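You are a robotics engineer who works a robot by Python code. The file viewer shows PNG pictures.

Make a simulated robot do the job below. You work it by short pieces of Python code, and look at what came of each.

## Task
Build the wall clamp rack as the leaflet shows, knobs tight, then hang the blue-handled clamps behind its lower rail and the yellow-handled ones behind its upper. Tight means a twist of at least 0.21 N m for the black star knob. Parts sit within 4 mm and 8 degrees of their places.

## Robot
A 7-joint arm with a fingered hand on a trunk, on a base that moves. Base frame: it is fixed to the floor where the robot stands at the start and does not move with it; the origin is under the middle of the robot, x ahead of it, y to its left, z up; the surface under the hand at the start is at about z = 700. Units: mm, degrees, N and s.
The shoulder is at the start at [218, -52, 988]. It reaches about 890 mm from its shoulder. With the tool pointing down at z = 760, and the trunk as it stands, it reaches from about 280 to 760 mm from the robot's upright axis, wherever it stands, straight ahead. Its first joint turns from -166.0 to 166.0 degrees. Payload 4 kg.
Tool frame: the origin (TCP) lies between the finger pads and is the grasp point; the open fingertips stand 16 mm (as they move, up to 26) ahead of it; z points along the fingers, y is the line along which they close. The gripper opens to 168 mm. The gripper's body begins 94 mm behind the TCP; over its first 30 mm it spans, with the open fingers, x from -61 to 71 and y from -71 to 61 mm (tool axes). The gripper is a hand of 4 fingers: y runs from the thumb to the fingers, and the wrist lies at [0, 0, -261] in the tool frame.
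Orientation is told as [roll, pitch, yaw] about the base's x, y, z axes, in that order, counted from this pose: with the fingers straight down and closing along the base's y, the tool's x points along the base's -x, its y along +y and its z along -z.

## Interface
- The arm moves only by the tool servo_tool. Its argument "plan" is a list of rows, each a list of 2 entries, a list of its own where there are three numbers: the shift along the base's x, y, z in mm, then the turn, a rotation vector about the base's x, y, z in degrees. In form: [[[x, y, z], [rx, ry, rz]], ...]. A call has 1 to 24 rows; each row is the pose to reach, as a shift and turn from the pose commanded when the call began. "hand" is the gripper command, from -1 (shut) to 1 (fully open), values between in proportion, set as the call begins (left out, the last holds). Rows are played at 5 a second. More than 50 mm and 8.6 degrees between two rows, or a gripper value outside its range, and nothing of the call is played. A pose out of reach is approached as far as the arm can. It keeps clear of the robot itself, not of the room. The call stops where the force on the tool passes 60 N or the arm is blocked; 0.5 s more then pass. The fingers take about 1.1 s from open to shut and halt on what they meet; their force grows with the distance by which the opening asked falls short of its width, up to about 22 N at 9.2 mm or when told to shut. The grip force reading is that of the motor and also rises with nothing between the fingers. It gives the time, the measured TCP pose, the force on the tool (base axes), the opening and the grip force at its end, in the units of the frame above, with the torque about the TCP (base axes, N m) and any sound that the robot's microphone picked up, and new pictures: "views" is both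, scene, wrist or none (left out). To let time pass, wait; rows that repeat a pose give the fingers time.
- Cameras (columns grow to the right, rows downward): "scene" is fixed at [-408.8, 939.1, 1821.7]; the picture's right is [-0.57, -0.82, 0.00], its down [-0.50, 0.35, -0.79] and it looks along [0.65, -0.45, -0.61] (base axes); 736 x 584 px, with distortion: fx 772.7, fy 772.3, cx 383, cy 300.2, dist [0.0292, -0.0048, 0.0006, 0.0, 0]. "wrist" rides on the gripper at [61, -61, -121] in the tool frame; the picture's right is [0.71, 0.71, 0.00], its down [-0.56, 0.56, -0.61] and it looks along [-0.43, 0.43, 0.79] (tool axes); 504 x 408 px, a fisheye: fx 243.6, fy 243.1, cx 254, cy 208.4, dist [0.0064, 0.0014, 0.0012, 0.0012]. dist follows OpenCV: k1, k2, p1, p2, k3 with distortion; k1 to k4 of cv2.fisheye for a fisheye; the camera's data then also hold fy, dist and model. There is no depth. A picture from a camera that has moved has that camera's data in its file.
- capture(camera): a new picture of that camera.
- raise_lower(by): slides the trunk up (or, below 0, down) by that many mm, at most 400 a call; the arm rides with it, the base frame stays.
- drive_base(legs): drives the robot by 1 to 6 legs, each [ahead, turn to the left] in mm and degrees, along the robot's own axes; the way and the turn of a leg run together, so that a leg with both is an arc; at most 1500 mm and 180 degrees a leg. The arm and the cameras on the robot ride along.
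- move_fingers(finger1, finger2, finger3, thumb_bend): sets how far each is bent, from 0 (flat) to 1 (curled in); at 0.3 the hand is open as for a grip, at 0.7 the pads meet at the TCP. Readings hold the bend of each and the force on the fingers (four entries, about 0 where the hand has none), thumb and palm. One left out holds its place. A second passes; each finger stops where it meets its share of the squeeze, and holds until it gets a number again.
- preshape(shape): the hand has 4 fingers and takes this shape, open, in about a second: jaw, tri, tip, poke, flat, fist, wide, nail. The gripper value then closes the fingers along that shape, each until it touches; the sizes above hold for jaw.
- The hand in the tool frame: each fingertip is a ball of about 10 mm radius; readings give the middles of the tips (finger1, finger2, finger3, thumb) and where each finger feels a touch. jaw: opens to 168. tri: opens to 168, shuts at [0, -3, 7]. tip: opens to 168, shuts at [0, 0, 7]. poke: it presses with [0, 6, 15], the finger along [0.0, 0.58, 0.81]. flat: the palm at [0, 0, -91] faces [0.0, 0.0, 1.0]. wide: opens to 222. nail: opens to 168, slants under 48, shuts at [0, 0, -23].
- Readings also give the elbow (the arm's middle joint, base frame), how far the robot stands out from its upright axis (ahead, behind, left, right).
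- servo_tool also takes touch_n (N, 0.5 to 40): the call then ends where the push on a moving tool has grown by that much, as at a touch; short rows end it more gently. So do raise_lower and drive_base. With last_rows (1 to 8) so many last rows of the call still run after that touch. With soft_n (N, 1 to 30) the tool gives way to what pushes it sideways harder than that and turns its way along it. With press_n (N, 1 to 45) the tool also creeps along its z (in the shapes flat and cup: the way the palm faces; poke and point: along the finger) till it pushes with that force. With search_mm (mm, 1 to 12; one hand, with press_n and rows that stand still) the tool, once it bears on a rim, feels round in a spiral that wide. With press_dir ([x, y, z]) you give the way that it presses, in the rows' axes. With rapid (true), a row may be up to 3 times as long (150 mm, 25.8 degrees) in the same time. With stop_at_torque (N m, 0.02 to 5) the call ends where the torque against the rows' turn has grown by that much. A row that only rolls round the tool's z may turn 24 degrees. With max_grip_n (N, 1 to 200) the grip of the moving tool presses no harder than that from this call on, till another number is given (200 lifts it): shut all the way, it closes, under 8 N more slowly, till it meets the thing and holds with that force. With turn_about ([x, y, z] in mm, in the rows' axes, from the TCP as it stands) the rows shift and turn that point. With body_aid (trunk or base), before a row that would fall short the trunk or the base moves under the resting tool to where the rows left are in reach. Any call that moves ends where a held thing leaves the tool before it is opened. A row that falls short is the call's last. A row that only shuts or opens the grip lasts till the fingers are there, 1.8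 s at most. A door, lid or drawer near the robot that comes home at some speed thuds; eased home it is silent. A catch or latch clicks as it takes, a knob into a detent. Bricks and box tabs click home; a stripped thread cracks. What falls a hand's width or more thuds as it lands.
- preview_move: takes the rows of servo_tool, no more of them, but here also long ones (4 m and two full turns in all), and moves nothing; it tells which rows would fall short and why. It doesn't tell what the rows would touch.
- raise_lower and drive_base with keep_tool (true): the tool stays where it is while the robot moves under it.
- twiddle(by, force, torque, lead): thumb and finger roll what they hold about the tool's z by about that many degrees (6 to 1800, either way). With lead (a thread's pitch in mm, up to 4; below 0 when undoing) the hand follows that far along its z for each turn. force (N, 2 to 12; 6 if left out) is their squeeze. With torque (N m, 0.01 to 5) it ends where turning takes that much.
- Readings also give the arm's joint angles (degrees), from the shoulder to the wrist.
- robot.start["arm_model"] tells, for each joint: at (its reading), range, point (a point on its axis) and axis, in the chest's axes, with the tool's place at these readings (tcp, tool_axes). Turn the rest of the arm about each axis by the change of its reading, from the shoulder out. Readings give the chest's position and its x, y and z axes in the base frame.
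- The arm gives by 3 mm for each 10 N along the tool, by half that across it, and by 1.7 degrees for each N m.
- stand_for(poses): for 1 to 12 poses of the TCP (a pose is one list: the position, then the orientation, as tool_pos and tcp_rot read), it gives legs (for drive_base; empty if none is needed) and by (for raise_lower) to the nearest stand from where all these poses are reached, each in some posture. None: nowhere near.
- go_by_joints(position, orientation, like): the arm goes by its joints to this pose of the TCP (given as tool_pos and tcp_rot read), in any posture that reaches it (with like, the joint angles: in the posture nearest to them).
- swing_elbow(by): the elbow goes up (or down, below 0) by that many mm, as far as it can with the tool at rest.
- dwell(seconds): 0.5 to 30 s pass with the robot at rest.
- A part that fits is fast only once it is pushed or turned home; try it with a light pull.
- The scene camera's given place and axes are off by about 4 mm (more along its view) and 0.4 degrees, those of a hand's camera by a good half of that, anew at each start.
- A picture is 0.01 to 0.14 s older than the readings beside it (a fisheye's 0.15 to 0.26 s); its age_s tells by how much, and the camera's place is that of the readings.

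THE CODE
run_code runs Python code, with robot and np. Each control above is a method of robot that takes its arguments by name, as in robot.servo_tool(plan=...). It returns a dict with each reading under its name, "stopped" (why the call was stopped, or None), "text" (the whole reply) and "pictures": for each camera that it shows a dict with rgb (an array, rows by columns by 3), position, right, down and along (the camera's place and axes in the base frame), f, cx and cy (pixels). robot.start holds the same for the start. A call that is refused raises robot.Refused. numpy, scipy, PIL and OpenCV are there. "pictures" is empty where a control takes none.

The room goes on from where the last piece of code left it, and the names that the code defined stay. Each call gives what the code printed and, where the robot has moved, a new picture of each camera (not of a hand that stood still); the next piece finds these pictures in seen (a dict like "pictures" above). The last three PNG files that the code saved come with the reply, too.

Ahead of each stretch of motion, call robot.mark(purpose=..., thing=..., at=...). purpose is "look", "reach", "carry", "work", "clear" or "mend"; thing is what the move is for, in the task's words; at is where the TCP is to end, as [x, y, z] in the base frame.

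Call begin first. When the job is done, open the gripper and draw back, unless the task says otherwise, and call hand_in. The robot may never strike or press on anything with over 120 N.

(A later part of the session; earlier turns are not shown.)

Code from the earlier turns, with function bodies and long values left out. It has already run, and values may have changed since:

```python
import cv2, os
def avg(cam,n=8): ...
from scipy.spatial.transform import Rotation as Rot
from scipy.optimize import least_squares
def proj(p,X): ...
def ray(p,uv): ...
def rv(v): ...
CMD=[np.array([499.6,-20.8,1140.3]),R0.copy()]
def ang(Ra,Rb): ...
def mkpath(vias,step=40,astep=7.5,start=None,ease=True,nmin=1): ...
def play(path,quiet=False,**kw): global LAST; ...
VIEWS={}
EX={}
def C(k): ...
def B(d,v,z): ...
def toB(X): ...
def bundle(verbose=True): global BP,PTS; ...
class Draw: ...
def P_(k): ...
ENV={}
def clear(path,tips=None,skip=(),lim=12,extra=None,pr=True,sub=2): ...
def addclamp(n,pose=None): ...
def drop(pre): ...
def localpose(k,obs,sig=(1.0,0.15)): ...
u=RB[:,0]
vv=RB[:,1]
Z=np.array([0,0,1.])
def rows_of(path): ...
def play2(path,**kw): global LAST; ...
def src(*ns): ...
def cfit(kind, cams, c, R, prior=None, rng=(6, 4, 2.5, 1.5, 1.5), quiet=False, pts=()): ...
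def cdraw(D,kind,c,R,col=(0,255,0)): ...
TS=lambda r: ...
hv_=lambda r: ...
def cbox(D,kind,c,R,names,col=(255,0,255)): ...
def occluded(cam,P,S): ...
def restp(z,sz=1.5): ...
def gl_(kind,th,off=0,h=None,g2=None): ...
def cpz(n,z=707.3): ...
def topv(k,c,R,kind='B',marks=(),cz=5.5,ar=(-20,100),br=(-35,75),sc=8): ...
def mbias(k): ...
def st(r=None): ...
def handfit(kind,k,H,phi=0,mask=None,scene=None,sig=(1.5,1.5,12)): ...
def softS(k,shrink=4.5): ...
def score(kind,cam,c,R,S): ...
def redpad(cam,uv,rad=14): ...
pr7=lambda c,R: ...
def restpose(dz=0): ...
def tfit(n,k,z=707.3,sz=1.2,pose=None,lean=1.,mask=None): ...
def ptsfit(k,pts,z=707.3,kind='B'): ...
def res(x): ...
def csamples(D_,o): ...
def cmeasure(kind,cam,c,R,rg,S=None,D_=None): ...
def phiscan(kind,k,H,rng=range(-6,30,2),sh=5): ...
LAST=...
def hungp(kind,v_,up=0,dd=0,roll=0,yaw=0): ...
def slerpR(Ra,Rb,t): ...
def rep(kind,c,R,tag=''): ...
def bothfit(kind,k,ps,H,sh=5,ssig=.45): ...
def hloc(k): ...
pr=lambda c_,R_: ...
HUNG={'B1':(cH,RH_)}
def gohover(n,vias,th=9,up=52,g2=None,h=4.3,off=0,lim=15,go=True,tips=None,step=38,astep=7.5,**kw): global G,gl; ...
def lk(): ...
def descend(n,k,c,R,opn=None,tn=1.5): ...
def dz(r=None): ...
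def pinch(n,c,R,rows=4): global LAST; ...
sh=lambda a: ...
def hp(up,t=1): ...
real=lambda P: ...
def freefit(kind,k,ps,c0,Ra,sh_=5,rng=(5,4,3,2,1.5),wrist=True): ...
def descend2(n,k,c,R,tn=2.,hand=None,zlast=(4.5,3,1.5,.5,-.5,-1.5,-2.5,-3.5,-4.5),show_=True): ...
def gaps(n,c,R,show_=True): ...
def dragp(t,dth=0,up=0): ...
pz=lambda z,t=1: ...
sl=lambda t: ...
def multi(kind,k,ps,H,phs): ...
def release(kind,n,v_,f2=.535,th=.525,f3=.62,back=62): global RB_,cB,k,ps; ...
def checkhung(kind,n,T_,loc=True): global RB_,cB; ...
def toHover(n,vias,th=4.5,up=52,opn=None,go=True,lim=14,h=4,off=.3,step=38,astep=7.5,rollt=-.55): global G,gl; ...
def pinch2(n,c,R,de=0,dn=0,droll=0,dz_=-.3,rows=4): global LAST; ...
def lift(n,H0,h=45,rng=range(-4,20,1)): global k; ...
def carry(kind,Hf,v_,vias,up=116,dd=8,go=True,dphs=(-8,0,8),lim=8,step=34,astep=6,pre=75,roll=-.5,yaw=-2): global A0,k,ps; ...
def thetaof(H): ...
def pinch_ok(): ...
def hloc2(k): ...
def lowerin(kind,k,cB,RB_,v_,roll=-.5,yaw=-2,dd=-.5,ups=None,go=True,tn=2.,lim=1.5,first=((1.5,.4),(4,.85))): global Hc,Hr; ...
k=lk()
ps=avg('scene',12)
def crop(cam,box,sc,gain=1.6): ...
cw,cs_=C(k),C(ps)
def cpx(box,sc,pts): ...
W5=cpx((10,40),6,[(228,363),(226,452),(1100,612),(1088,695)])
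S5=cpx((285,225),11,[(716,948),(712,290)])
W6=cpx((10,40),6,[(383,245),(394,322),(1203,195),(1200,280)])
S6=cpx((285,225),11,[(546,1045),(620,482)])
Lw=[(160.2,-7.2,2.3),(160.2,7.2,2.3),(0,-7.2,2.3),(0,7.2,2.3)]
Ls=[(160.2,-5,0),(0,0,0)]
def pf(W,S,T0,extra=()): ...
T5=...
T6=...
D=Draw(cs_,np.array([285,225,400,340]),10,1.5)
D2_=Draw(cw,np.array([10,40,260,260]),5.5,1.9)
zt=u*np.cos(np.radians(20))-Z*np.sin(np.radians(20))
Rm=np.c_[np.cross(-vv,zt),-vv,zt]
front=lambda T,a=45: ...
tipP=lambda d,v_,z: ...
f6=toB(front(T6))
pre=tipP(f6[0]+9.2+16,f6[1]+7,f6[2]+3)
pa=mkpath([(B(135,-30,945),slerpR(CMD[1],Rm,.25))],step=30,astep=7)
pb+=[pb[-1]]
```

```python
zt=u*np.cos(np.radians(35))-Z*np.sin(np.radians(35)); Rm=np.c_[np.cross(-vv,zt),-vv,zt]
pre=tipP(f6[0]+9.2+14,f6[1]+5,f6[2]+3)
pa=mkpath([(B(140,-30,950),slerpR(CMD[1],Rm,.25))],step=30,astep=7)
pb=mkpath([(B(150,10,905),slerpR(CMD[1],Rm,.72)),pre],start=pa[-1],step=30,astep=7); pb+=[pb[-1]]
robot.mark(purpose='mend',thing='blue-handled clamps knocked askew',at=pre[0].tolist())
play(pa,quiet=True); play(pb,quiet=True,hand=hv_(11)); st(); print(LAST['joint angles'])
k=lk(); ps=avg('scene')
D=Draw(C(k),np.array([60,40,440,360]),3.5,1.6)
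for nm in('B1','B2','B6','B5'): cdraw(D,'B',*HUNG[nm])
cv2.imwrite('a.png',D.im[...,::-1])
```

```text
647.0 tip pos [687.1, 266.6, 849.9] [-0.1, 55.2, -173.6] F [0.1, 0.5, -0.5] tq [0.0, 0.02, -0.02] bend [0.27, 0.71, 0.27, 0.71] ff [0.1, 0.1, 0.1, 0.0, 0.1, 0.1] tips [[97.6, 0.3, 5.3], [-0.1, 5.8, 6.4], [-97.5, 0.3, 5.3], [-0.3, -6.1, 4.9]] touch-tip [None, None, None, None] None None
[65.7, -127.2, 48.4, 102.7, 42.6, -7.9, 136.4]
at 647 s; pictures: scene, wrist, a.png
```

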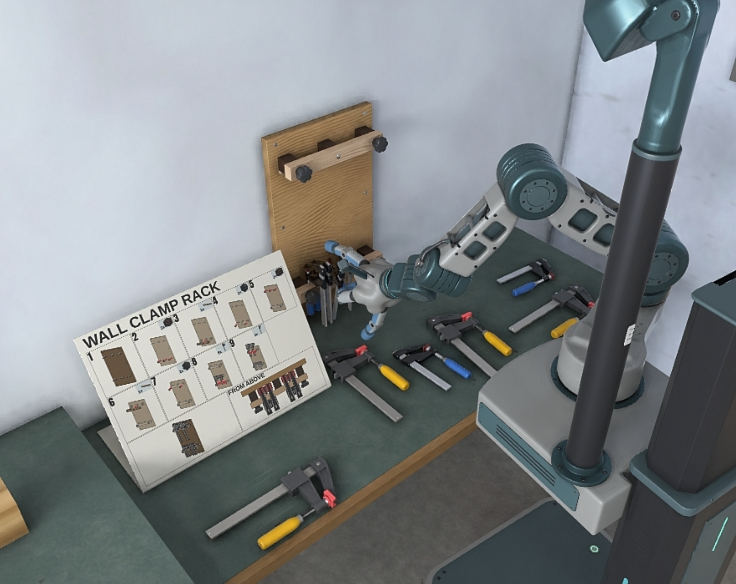

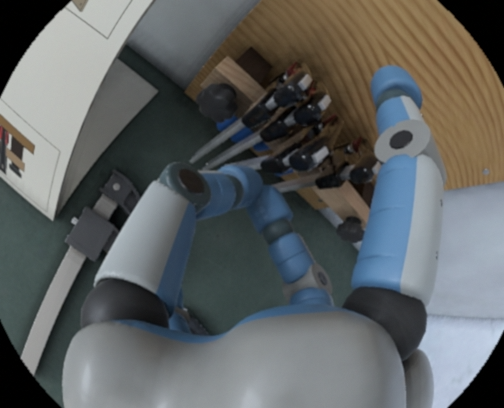

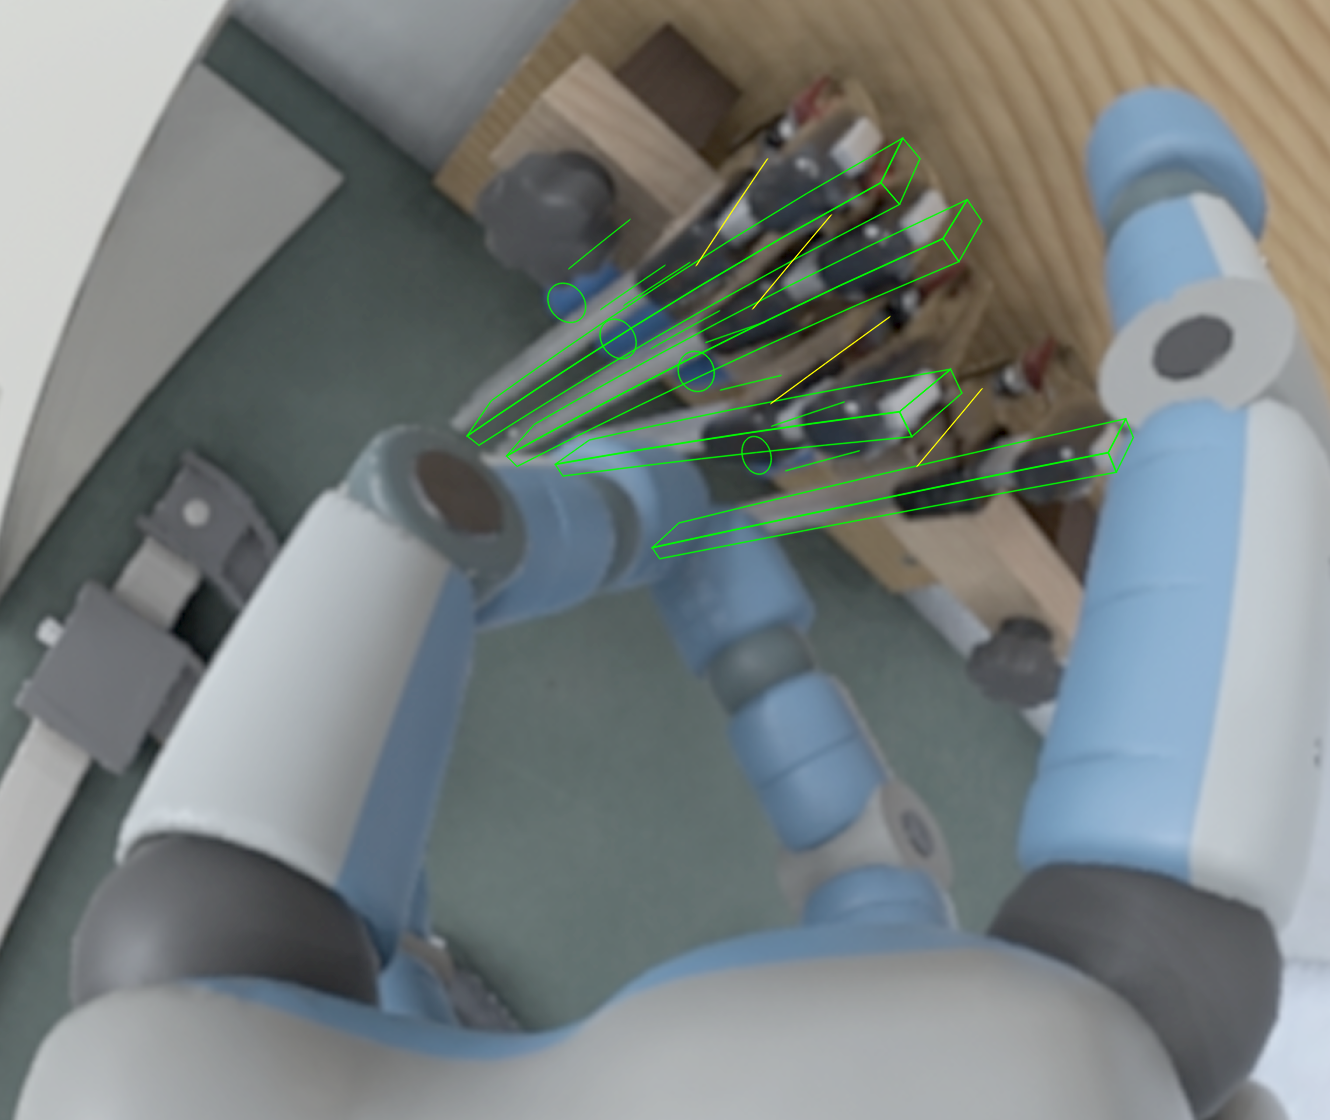

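```python
print(list(PTS)); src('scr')
cw=C(k); print(VIEWS[k].get('age_s'),toB(np.array(LAST['tool_pos'])),toB(CMD[0]),toB(P_(k)[0]))
D=Draw(cw,np.array([170,30,400,260]),6,1.5)
def boxedges(D,cam,o,col=(255,0,0),box=None,sc=None):
    import itertools
    cs=[np.array(s) for s in itertools.product((-1,1),repeat=3)]
    for i,a_ in enumerate(cs):
        for b_ in cs[i+1:]:
            if np.abs(a_-b_).sum()==2:
                uv=(proj(cam,np.linspace(o[1]+o[2]@(a_*o[3]),o[1]+o[2]@(b_*o[3]),30))-box[:2]+.5)*sc-.5
                cv2.polylines(D,[uv.astype(np.int32)],False,col,1)
im=crop(cw,(170,30,400,260),6,1.5).copy()
for nm in('RL','S3','S2','board'): boxedges(im,cw,ENV[nm],box=np.array([170,30]),sc=6)
cv2.imwrite('a.png',im[...,::-1]); print(ENV['RL'],ENV['NLL'],ENV['NLR'])
```

```text
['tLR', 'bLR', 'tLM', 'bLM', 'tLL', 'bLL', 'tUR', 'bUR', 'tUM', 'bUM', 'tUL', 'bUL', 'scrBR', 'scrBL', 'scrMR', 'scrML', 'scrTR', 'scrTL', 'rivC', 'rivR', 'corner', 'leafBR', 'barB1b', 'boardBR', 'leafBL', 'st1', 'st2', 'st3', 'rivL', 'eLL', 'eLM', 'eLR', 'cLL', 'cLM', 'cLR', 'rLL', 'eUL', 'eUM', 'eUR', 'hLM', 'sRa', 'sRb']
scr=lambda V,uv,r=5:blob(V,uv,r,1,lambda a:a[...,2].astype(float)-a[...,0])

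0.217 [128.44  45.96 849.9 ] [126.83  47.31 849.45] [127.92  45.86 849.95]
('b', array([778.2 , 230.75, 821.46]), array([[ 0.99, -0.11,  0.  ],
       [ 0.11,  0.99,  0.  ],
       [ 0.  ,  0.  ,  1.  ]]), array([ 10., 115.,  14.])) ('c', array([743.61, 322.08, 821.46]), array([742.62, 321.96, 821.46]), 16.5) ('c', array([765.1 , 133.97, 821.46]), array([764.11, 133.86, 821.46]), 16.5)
at 647 s; pictures: a.png
```

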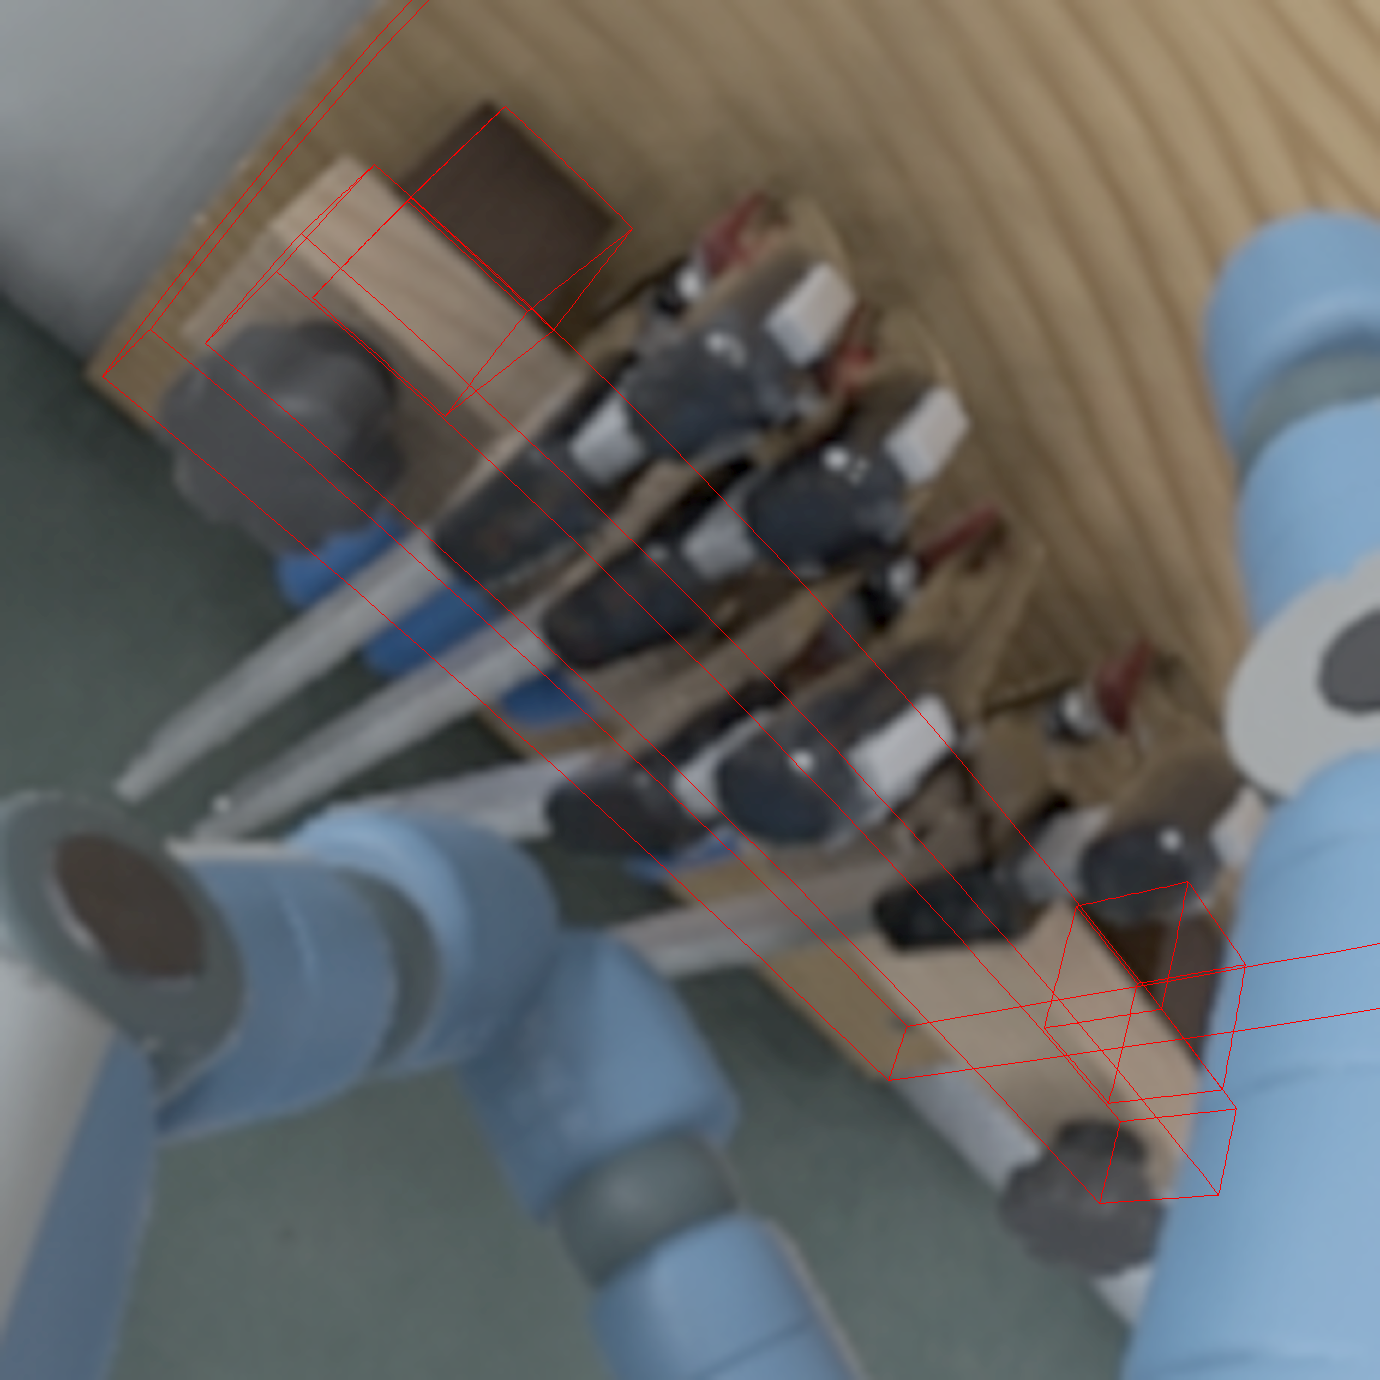

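```python
kf=k
o=ENV['S3']; PTS['s3c']=o[1]+o[2]@(np.array([1,1,1])*o[3]); o=ENV['board']; PTS['bBL']=o[1]+o[2]@(np.array([-1,1,-1])*o[3]); PTS['bBR']=o[1]+o[2]@(np.array([-1,-1,-1])*o[3])
print(toB(PTS['s3c']),toB(PTS['bBL']),toB(PTS['bBR']))
q=cpx((170,30),6,[(487,99),(84,376),(880,1078)])
localpose(kf,{'s3c':q[0],'bBL':q[1],'bBR':q[2]},(3,.3)); cw=C(kf); print(toB(P_(kf)[0]))
def tri(obs):
    A_=[];b_=[]
    for cam,uv in obs:
        r=ray(cam,uv); M=np.eye(3)-np.outer(r,r); w=1/np.linalg.norm(cam['position']-B(60,30,860))*cam['f']; A_.append(M*w); b_.append(M@cam['position']*w)
    X=np.linalg.lstsq(np.vstack(A_),np.concatenate(b_),rcond=None)[0]; return X,[np.round(proj(cam,X)[0]-uv,1).tolist() for cam,uv in obs]
cs_=C(ps_old) if 'ps_old' in globals() else cs_
heads={'B1':((812,308),(405,458)),'B2':((927,430),(470,422)),'B6':((905,742),(620,482))}
for nm,(a_,b_) in heads.items():
    X,e=tri([(cw,cpx((170,30),6,[a_])[0]),(cs_,cpx((285,225),11,[b_])[0])]); print(nm,'head top',toB(X).round(1),e,'model',toB(HUNG[nm][0]).round(1))
for nm,(a_,b_) in {'B1':((690,287),(256,521)),'B5':((1078,712),(617,342))}.items():
    X,e=tri([(cw,cpx((170,30),6,[a_])[0]),(cs_,cpx((285,225),11,[b_])[0])]); print(nm,'ball',toB(X).round(1),e,'model',toB(HUNG[nm][0]+HUNG[nm][1]@[46,57,0]).round(1))
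for nm,a_ in {'B1':(445,548),'B2':(555,635),'B6':(560,805),'B5':(885,912)}.items():
    T=HUNG[nm]; X=T[0]+T[1]@[53,-11.5,0]; r=ray(cw,cpx((170,30),6,[a_])[0]); Y=cw['position']+r*((X-cw['position'])@u)/(r@u); print(nm,'collar corner',toB(Y).round(1),'model',toB(X).round(1))
D=Draw(cw,np.array([170,30,400,260]),6,1.5)
for nm in('B1','B2','B6','B5'): cdraw(D,'B',*HUNG[nm])
cv2.imwrite('a.png',D.im[...,::-1])
```

```text
[  0.25 108.27 835.06] [ -0. 130. 719.] [  -0. -130.  719.]
local [ 1.87 -1.49 -0.45 -0.06 -0.16 -0.27] [-0.36  0.09  0.66 -0.37 -0.1   0.33]
[126.21  43.69 849.76]
B1 head top [ 79.8  74.9 899.5] [[0.1, -0.0], [-0.0, 0.2]] model [ 75.2  68.  898.5]
B2 head top [ 79.   59.1 899.7] [[0.2, 0.0], [-0.1, 0.3]] model [ 74.7  53.6 900.1]
B6 head top [133.3  65.4 918.4] [[0.1, -0.0], [-0.0, 0.2]] model [ 97.7  39.  888.8]
B1 ball [ 23.3  70.7 852.4] [[0.0, -0.0], [0.0, 0.1]] model [ 17.9  68.7 852.9]
B5 ball [ 23.  -18.4 854.8] [[0.0, 0.1], [-0.4, 0.1]] model [ 13.7 -23.9 852.1]
B1 collar corner [ 86.3  76.9 849.4] model [ 86.3  68.6 845.4]
B2 collar corner [ 85.3  61.1 849.9] model [ 85.3  55.9 847. ]
B6 collar corner [ 96.1  46.8 841.2] model [ 96.1  42.3 834.6]
B5 collar corner [ 78.5   1.7 848.7] model [ 78.5  -2.3 844. ]
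at 647 s; pictures: a.png
```

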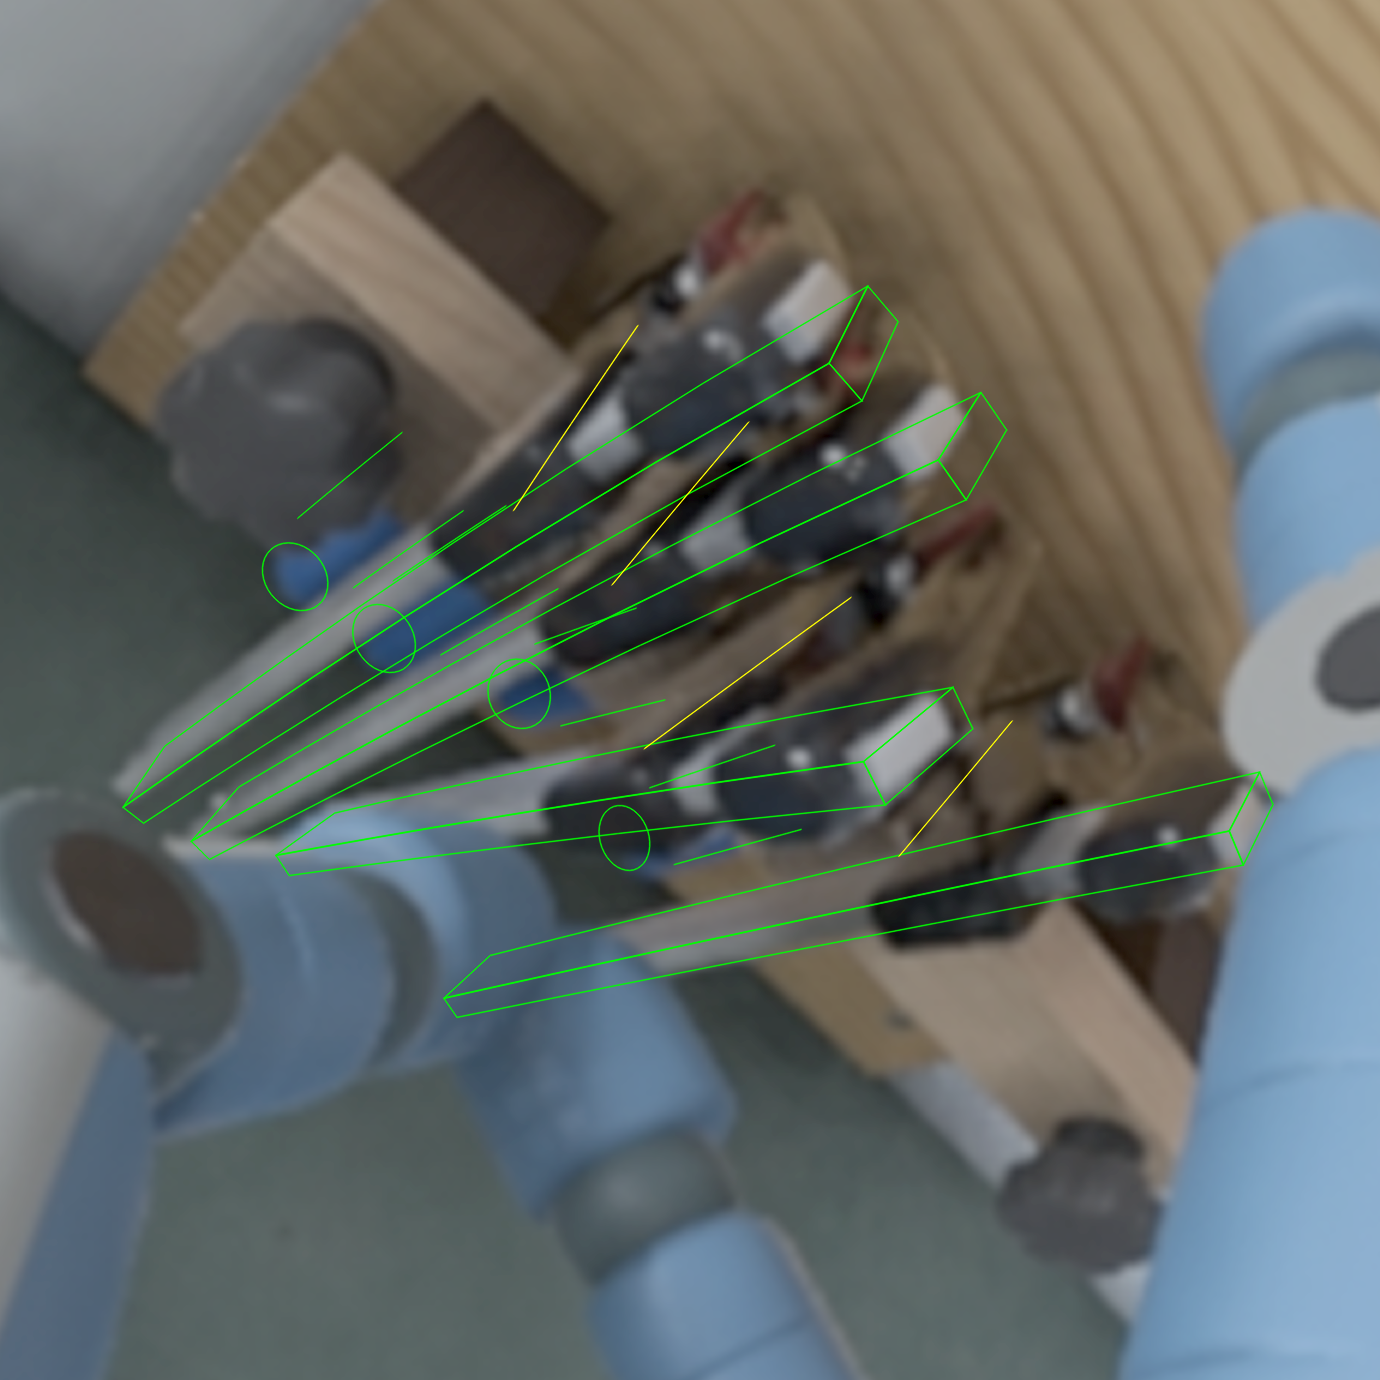

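```python
def fit3(kind,T,views,rng=(3,2,1.5,1.5),shifts=((0,0),(0,3),(0,6))):
    out=[]
    for dd,dv in shifts:
        c0=T[0]-u*dd+vv*dv; Ra=T[1]
        def pr(c,R): return np.r_[(c-c0)/8,np.degrees(Rot.from_matrix(R@Ra.T).as_rotvec())/5]
        cams=[(C(x),softS(x,4) if isinstance(x,str) else None,.8 if isinstance(x,str) else .5,1 if isinstance(x,str) else .5) for x in views]
        c,R=cfit(kind,cams,c0,Ra,pr,rng=rng,quiet=True); s_=[round(float(score(kind,cam,c,R,S)),1) for cam,S,_,_ in cams]; rep(kind,c,R,str(s_)); out.append((sum(s_),c,R))
    return max(out,key=lambda x:x[0])[1:]
NEW={}
for nm in('B1','B2','B6','B5'):
    print(nm); NEW[nm]=fit3('B',HUNG[nm],['w142',kf,ps])
D=Draw(cw,np.array([170,30,400,260]),6,1.5); D2_=Draw(C('w142'),np.array([10,40,260,260]),5,1.9); D3=Draw(C(ps),np.array([285,225,400,340]),9,1.5)
for nm in NEW:
    for d_ in(D,D2_,D3): cdraw(d_,'B',*NEW[nm])
cv2.imwrite('a.png',D.im[...,::-1]); cv2.imwrite('b.png',D2_.im[...,::-1]); cv2.imwrite('c.png',D3.im[...,::-1])
```

```text
B1
[47.3, 35.6, 65.7] bar@rail [ 73.8  69.  831.8] handle end [ 13.7  68.1 733.6] pad [ 17.6  63.6 857.9] rot about u,v,z [ 2.12 -1.71 -4.51]
[40.1, 59.5, 69.2] bar@rail [ 75.1  73.3 835.2] handle end [ 15.5  70.6 736.7] pad [ 18.6  70.9 861.1] rot about u,v,z [-0.14 -1.42 -2.46]
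[34.7, 61.4, 69.1] bar@rail [ 75.9  73.7 835.4] handle end [ 15.7  71.7 737.3] pad [ 19.6  72.5 861.7] rot about u,v,z [-0.35 -1.82 -1.41]
B2
[26.2, 55.4, 57.7] bar@rail [ 71.8  55.8 836.7] handle end [ 15.2  48.3 736.7] pad [ 15.4  46.7 861.2] rot about u,v,z [ 0.77 -0.05 -8.93]
[21.3, 59.3, 60.0] bar@rail [ 73.   57.2 837. ] handle end [ 16.6  49.3 736.9] pad [ 16.4  49.4 861.4] rot about u,v,z [-0.03  0.08 -7.87]
[24.4, 32.3, 54.2] bar@rail [ 75.1  61.1 837.6] handle end [ 18.3  55.  737.7] pad [ 18.7  51.9 862.1] rot about u,v,z [ 1.48 -0.11 -8.65]
B6
[56.0, 35.9, 63.1] bar@rail [ 81.8  38.6 826.5] handle end [  6.9  17.8 741.6] pad [ 35.4  18.8 862.8] rot about u,v,z [  1.88 -13.2  -20.39]
[55.3, 39.3, 61.0] bar@rail [ 81.6  38.7 826.2] handle end [  6.7  20.5 740.7] pad [ 34.   21.1 862.2] rot about u,v,z [  1.7  -12.63 -17.98]
[33.4, 37.8, 41.3] bar@rail [ 82.3  43.1 823.5] handle end [  4.9  24.5 740.3] pad [ 36.5  23.6 860.7] rot about u,v,z [  2.95 -14.5  -19.6 ]
B5
[56.9, 38.3, 51.9] bar@rail [ 66.8  -6.4 833.7] handle end [ 11.1 -23.  734.3] pad [ 13.  -24.8 858.8] rot about u,v,z [  0.96  -0.74 -18.44]
[42.5, 35.3, 51.3] bar@rail [ 66.7  -4.4 831.1] handle end [ 10.8 -19.6 731.6] pad [ 11.1 -16.6 856.1] rot about u,v,z [ -1.37  -0.29 -12.93]
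[14.4, 35.8, 39.3] bar@rail [ 65.4  -1.1 831. ] handle end [  9.2 -17.8 731.8] pad [ 13.1 -23.1 856.2] rot about u,v,z [  2.75  -1.3  -21.59]
at 647 s; pictures: a.png, b.png, c.png
```

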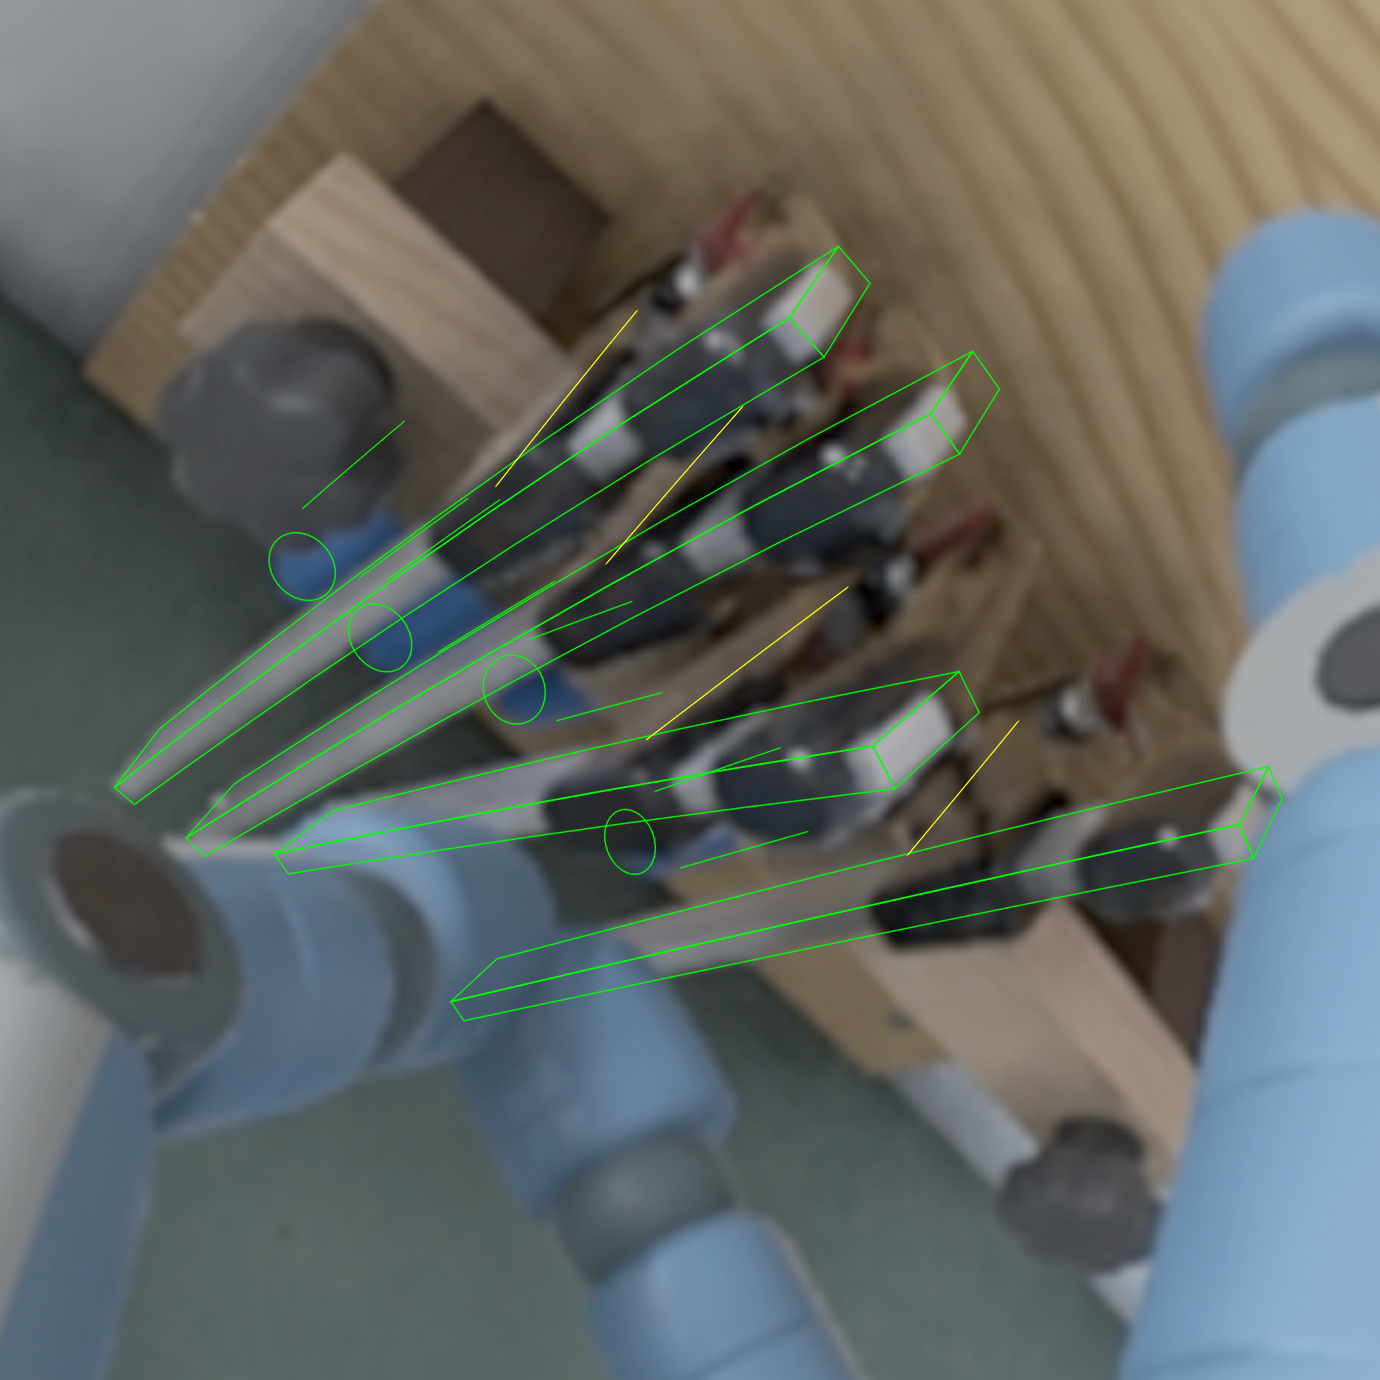

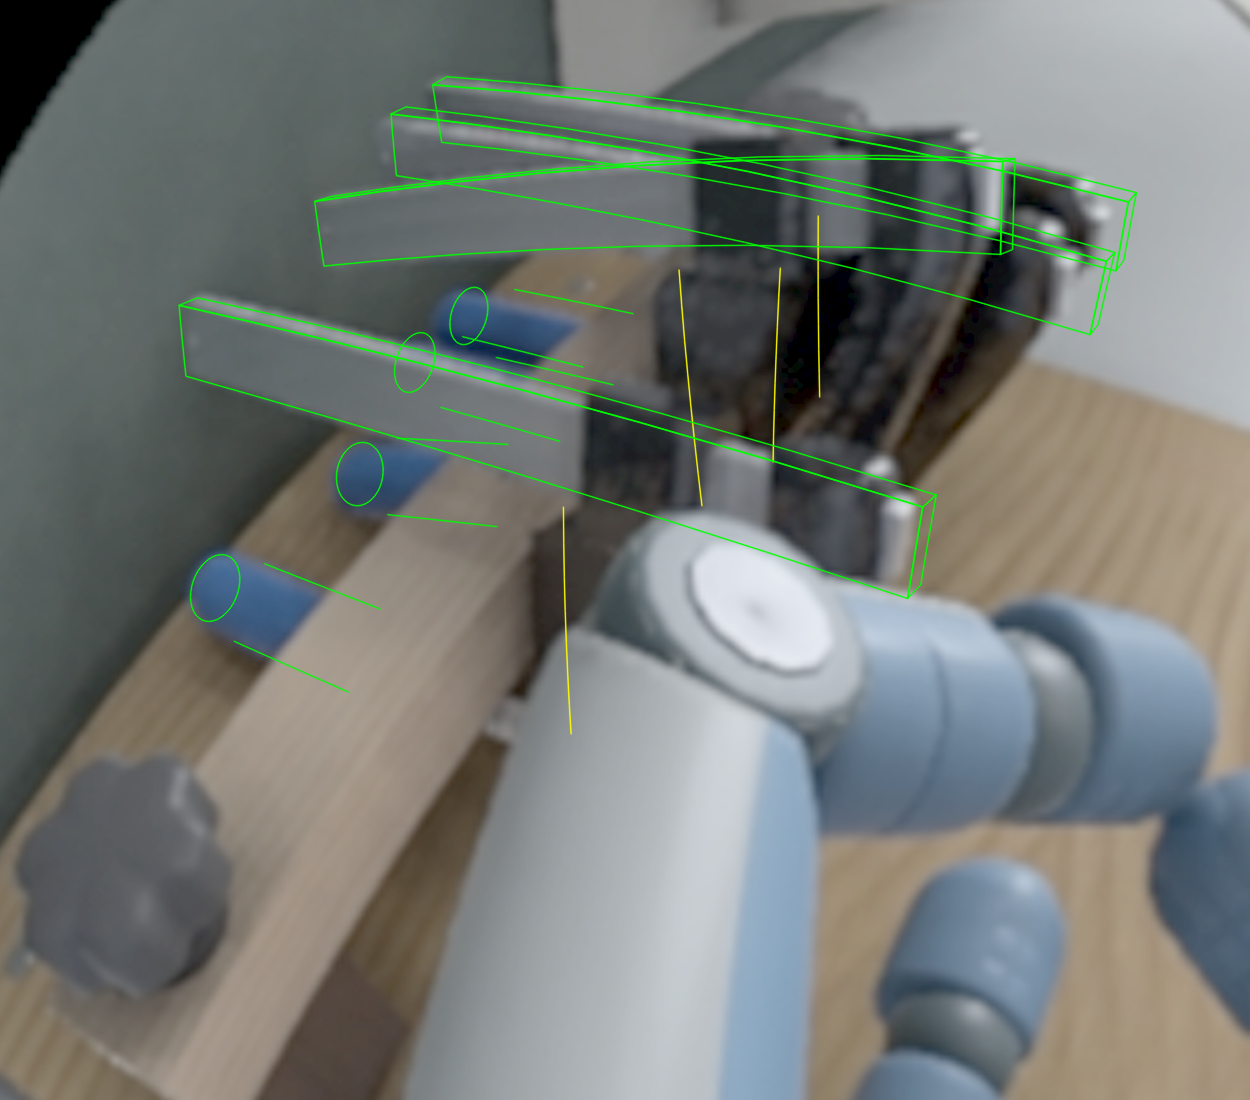

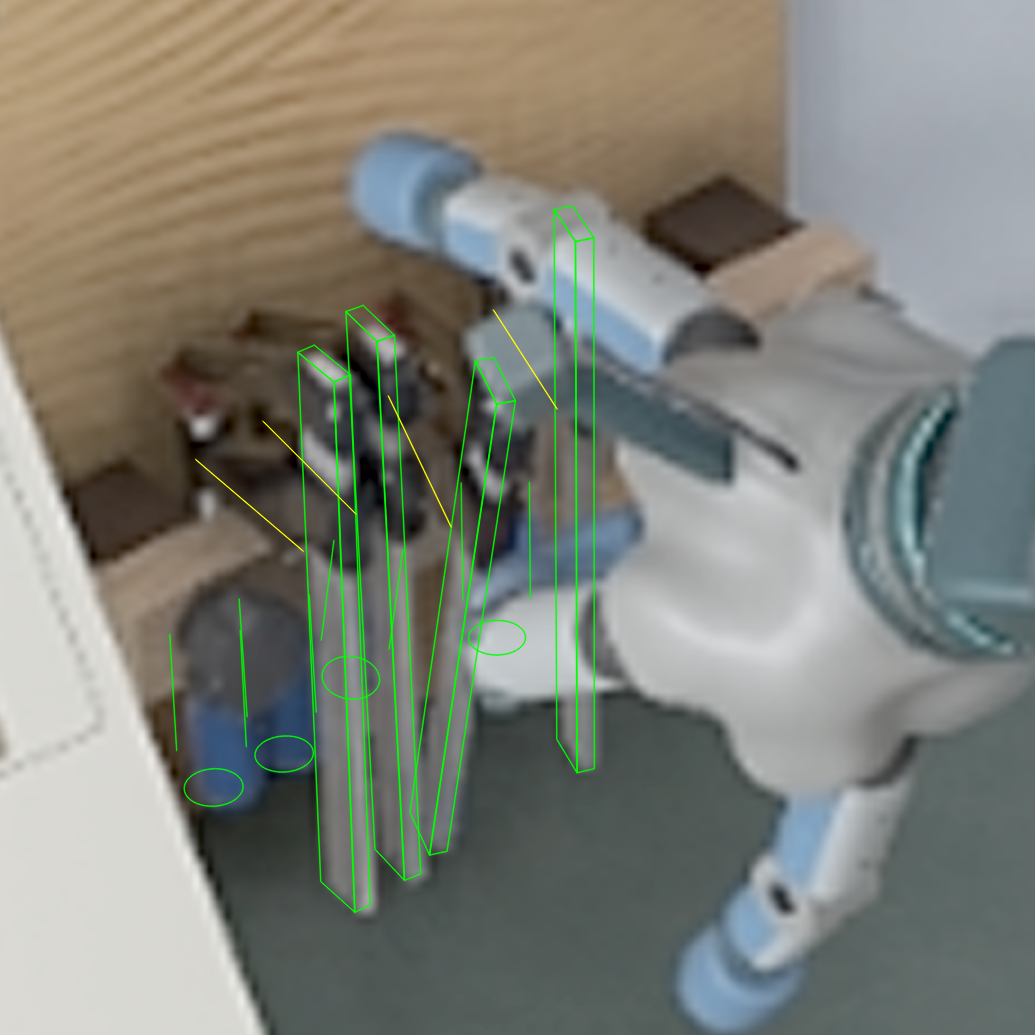

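```python
off_=np.array([0,2.5,-.4])
tp=lambda d,v_,z:(B(d+off_[0],v_+off_[1],z+off_[2])-Rm[:,2]*5.6,Rm)
path=[tp(116,44.5,845),tp(110,43.5,843),tp(106,42,843),tp(102.5,38.5,844.5),tp(99,34.5,846.5),tp(96,30.5,848.5),tp(93.5,27,850),tp(92.5,25.5,850.5)]
r=play2(path,touch_n=4); st()
k=lk(); im1=crop(C(k),(170,30,400,260),4,1.5)
play([(CMD[0]-u*5,Rm),(CMD[0]-u*11+vv*4,Rm),(CMD[0]-u*11+vv*4,Rm),(CMD[0]-u*11+vv*4,Rm)],quiet=True); st()
k=lk(); ps=avg('scene'); cv2.imwrite('a.png',np.hstack([im1,crop(C(k),(170,30,400,260),4,1.5)])[...,::-1])
cv2.imwrite('b.png',crop(C(ps),(285,225,400,340),9,1.5)[...,::-1])
```

```text
649.3 None F [-3.16  0.56  0.4 ] tq -0.026 tcp [100.04  27.62 855.4 ] fk [100.5   28.98 854.79] [180.  35.  -0.] [62.1, -118.7, 46.7, 104.3, 39.6, -10.8, 132.9] [0.0, 0.1, 0.0, 0.0, 0.0, 0.1] None
649.3 tip pos [717.4, 251.6, 855.4] [-0.1, 55.1, -173.4] F [-3.2, 0.2, 0.4] tq [0.04, -0.01, 0.01] bend [0.28, 0.71, 0.27, 0.71] ff [0.0, 0.1, 0.0, 0.0, 0.0, 0.1] tips [[97.5, 0.7, 4.7], [-0.1, 5.8, 6.4], [-96.6, 0.5, 6.4], [-0.3, -6.1, 4.9]] touch-tip [None, None, None, None] None None
650.3 tip pos [708.0, 253.1, 853.5] [-0.1, 55.1, -173.5] F [-0.05, -0.01, -0.25] tq [0.01, -0.02, 0.0] bend [0.28, 0.71, 0.27, 0.7] ff [0.0, 0.0, 0.0, 0.0, 0.0, 0.1] tips [[97.5, 0.7, 4.7], [-0.1, 5.8, 6.4], [-96.6, 0.5, 6.4], [-0.3, -6.1, 4.9]] touch-tip [None, None, None, None] None None
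at 652 s; pictures: scene, wrist, a.png, b.png
```

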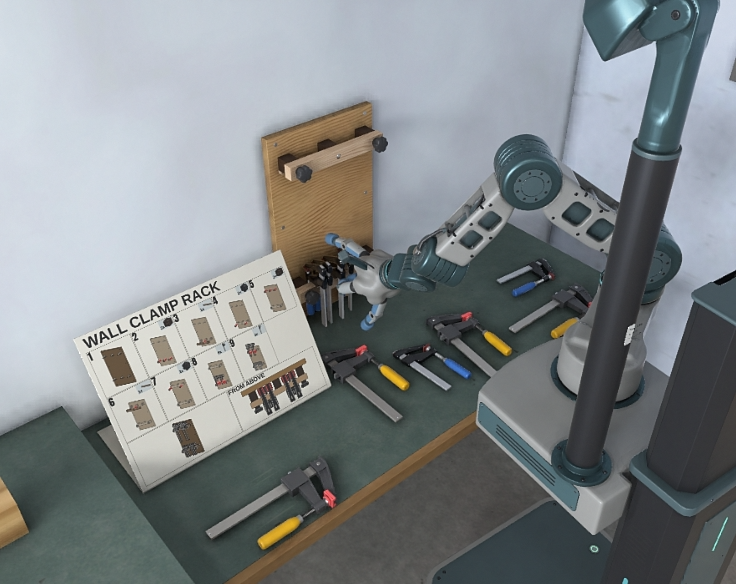

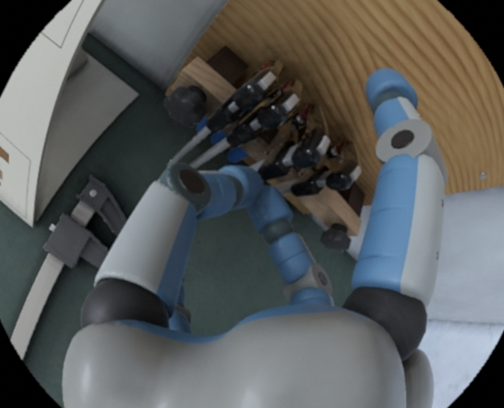

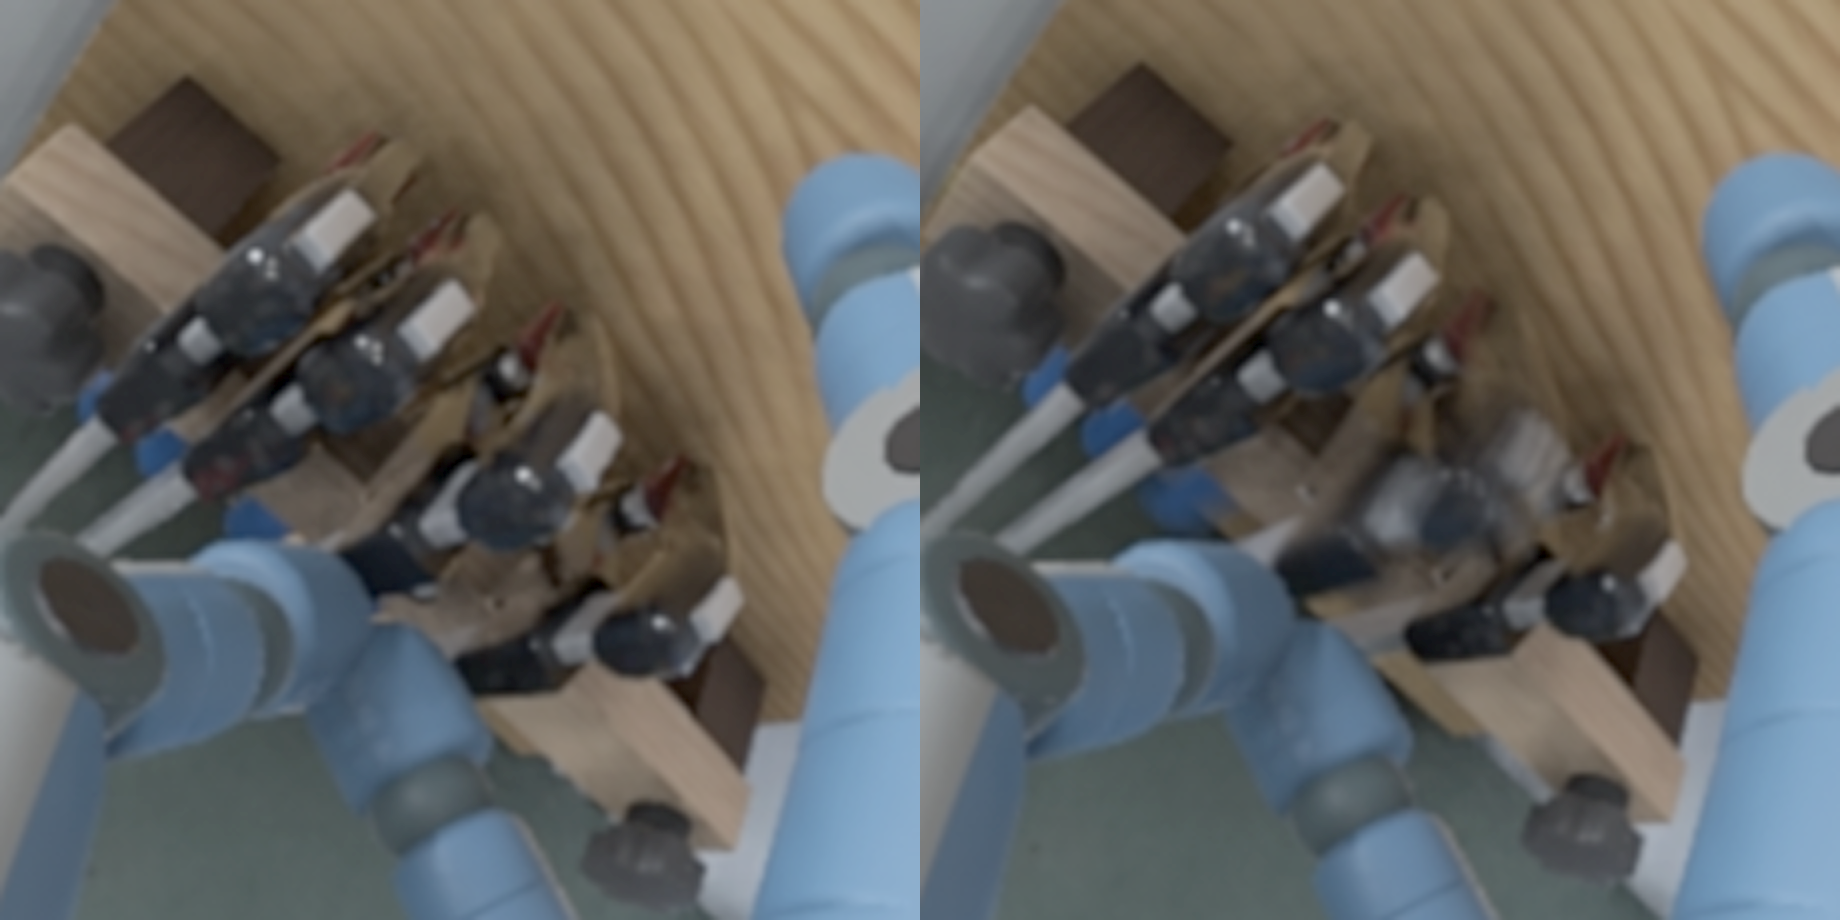

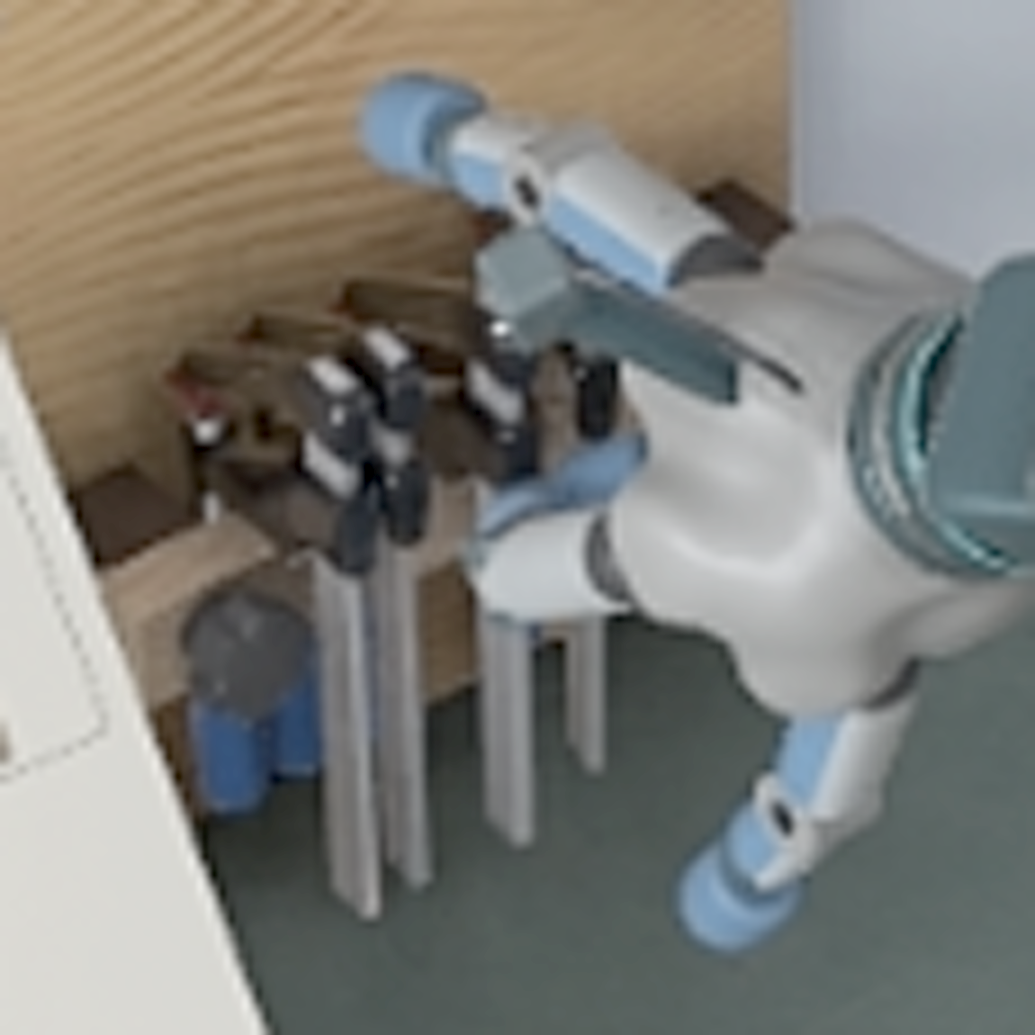

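```python
k=lk(); ps=avg('scene'); EX[k]=EX[kf].copy()
T=fit3('B',hungp('B',24,-2,1,0,0),[k,ps],shifts=((0,-3),(0,0),(3,0),(3,3),(0,3),(5,0)))
D=Draw(C(k),np.array([170,30,400,260]),5.5,1.5); D3=Draw(C(ps),np.array([285,225,400,340]),9,1.5)
for TT in (T,HUNG['B5'],NEW['B2'],NEW['B1']):
    for d_ in(D,D3): cdraw(d_,'B',*TT)
for nm in('RL','S3','S2'): boxedges(D.im,C(k),ENV[nm],box=np.array([170,30]),sc=5.5)
cv2.imwrite('a.png',D.im[...,::-1]); cv2.imwrite('b.png',D3.im[...,::-1])
```

```text
[26.7, 67.8] bar@rail [ 70.8  19.5 829.3] handle end [ 14.8  18.  728.7] pad [ 13.7  14.4 853.2] rot about u,v,z [ 1.65  0.59 -4.48]
[14.3, 62.8] bar@rail [ 79.1  27.7 838.6] handle end [ 22.6  30.5 738.3] pad [ 21.8  29.2 862.8] rot about u,v,z [0.58 0.34 1.78]
[24.1, 68.3] bar@rail [ 81.2  27.9 837.9] handle end [ 21.4  22.1 739.7] pad [ 25.1  22.  864.1] rot about u,v,z [ 0.14 -1.74 -5.92]
[10.1, 57.7] bar@rail [ 78.4  28.5 838.4] handle end [ 23.   29.2 737.4] pad [ 20.9  29.5 861.9] rot about u,v,z [-0.14  0.99  0.9 ]
[18.5, 53.8] bar@rail [ 70.1  23.4 828.6] handle end [ 12.7  24.  728.8] pad [ 13.2  27.4 853.2] rot about u,v,z [-1.59 -0.15  3.36]
[22.5, 68.1] bar@rail [ 74.6  23.5 833.4] handle end [ 17.8  19.7 733.3] pad [ 17.7  18.  857.7] rot about u,v,z [ 0.76  0.08 -5.15]
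at 652 s; pictures: a.png, b.png
```

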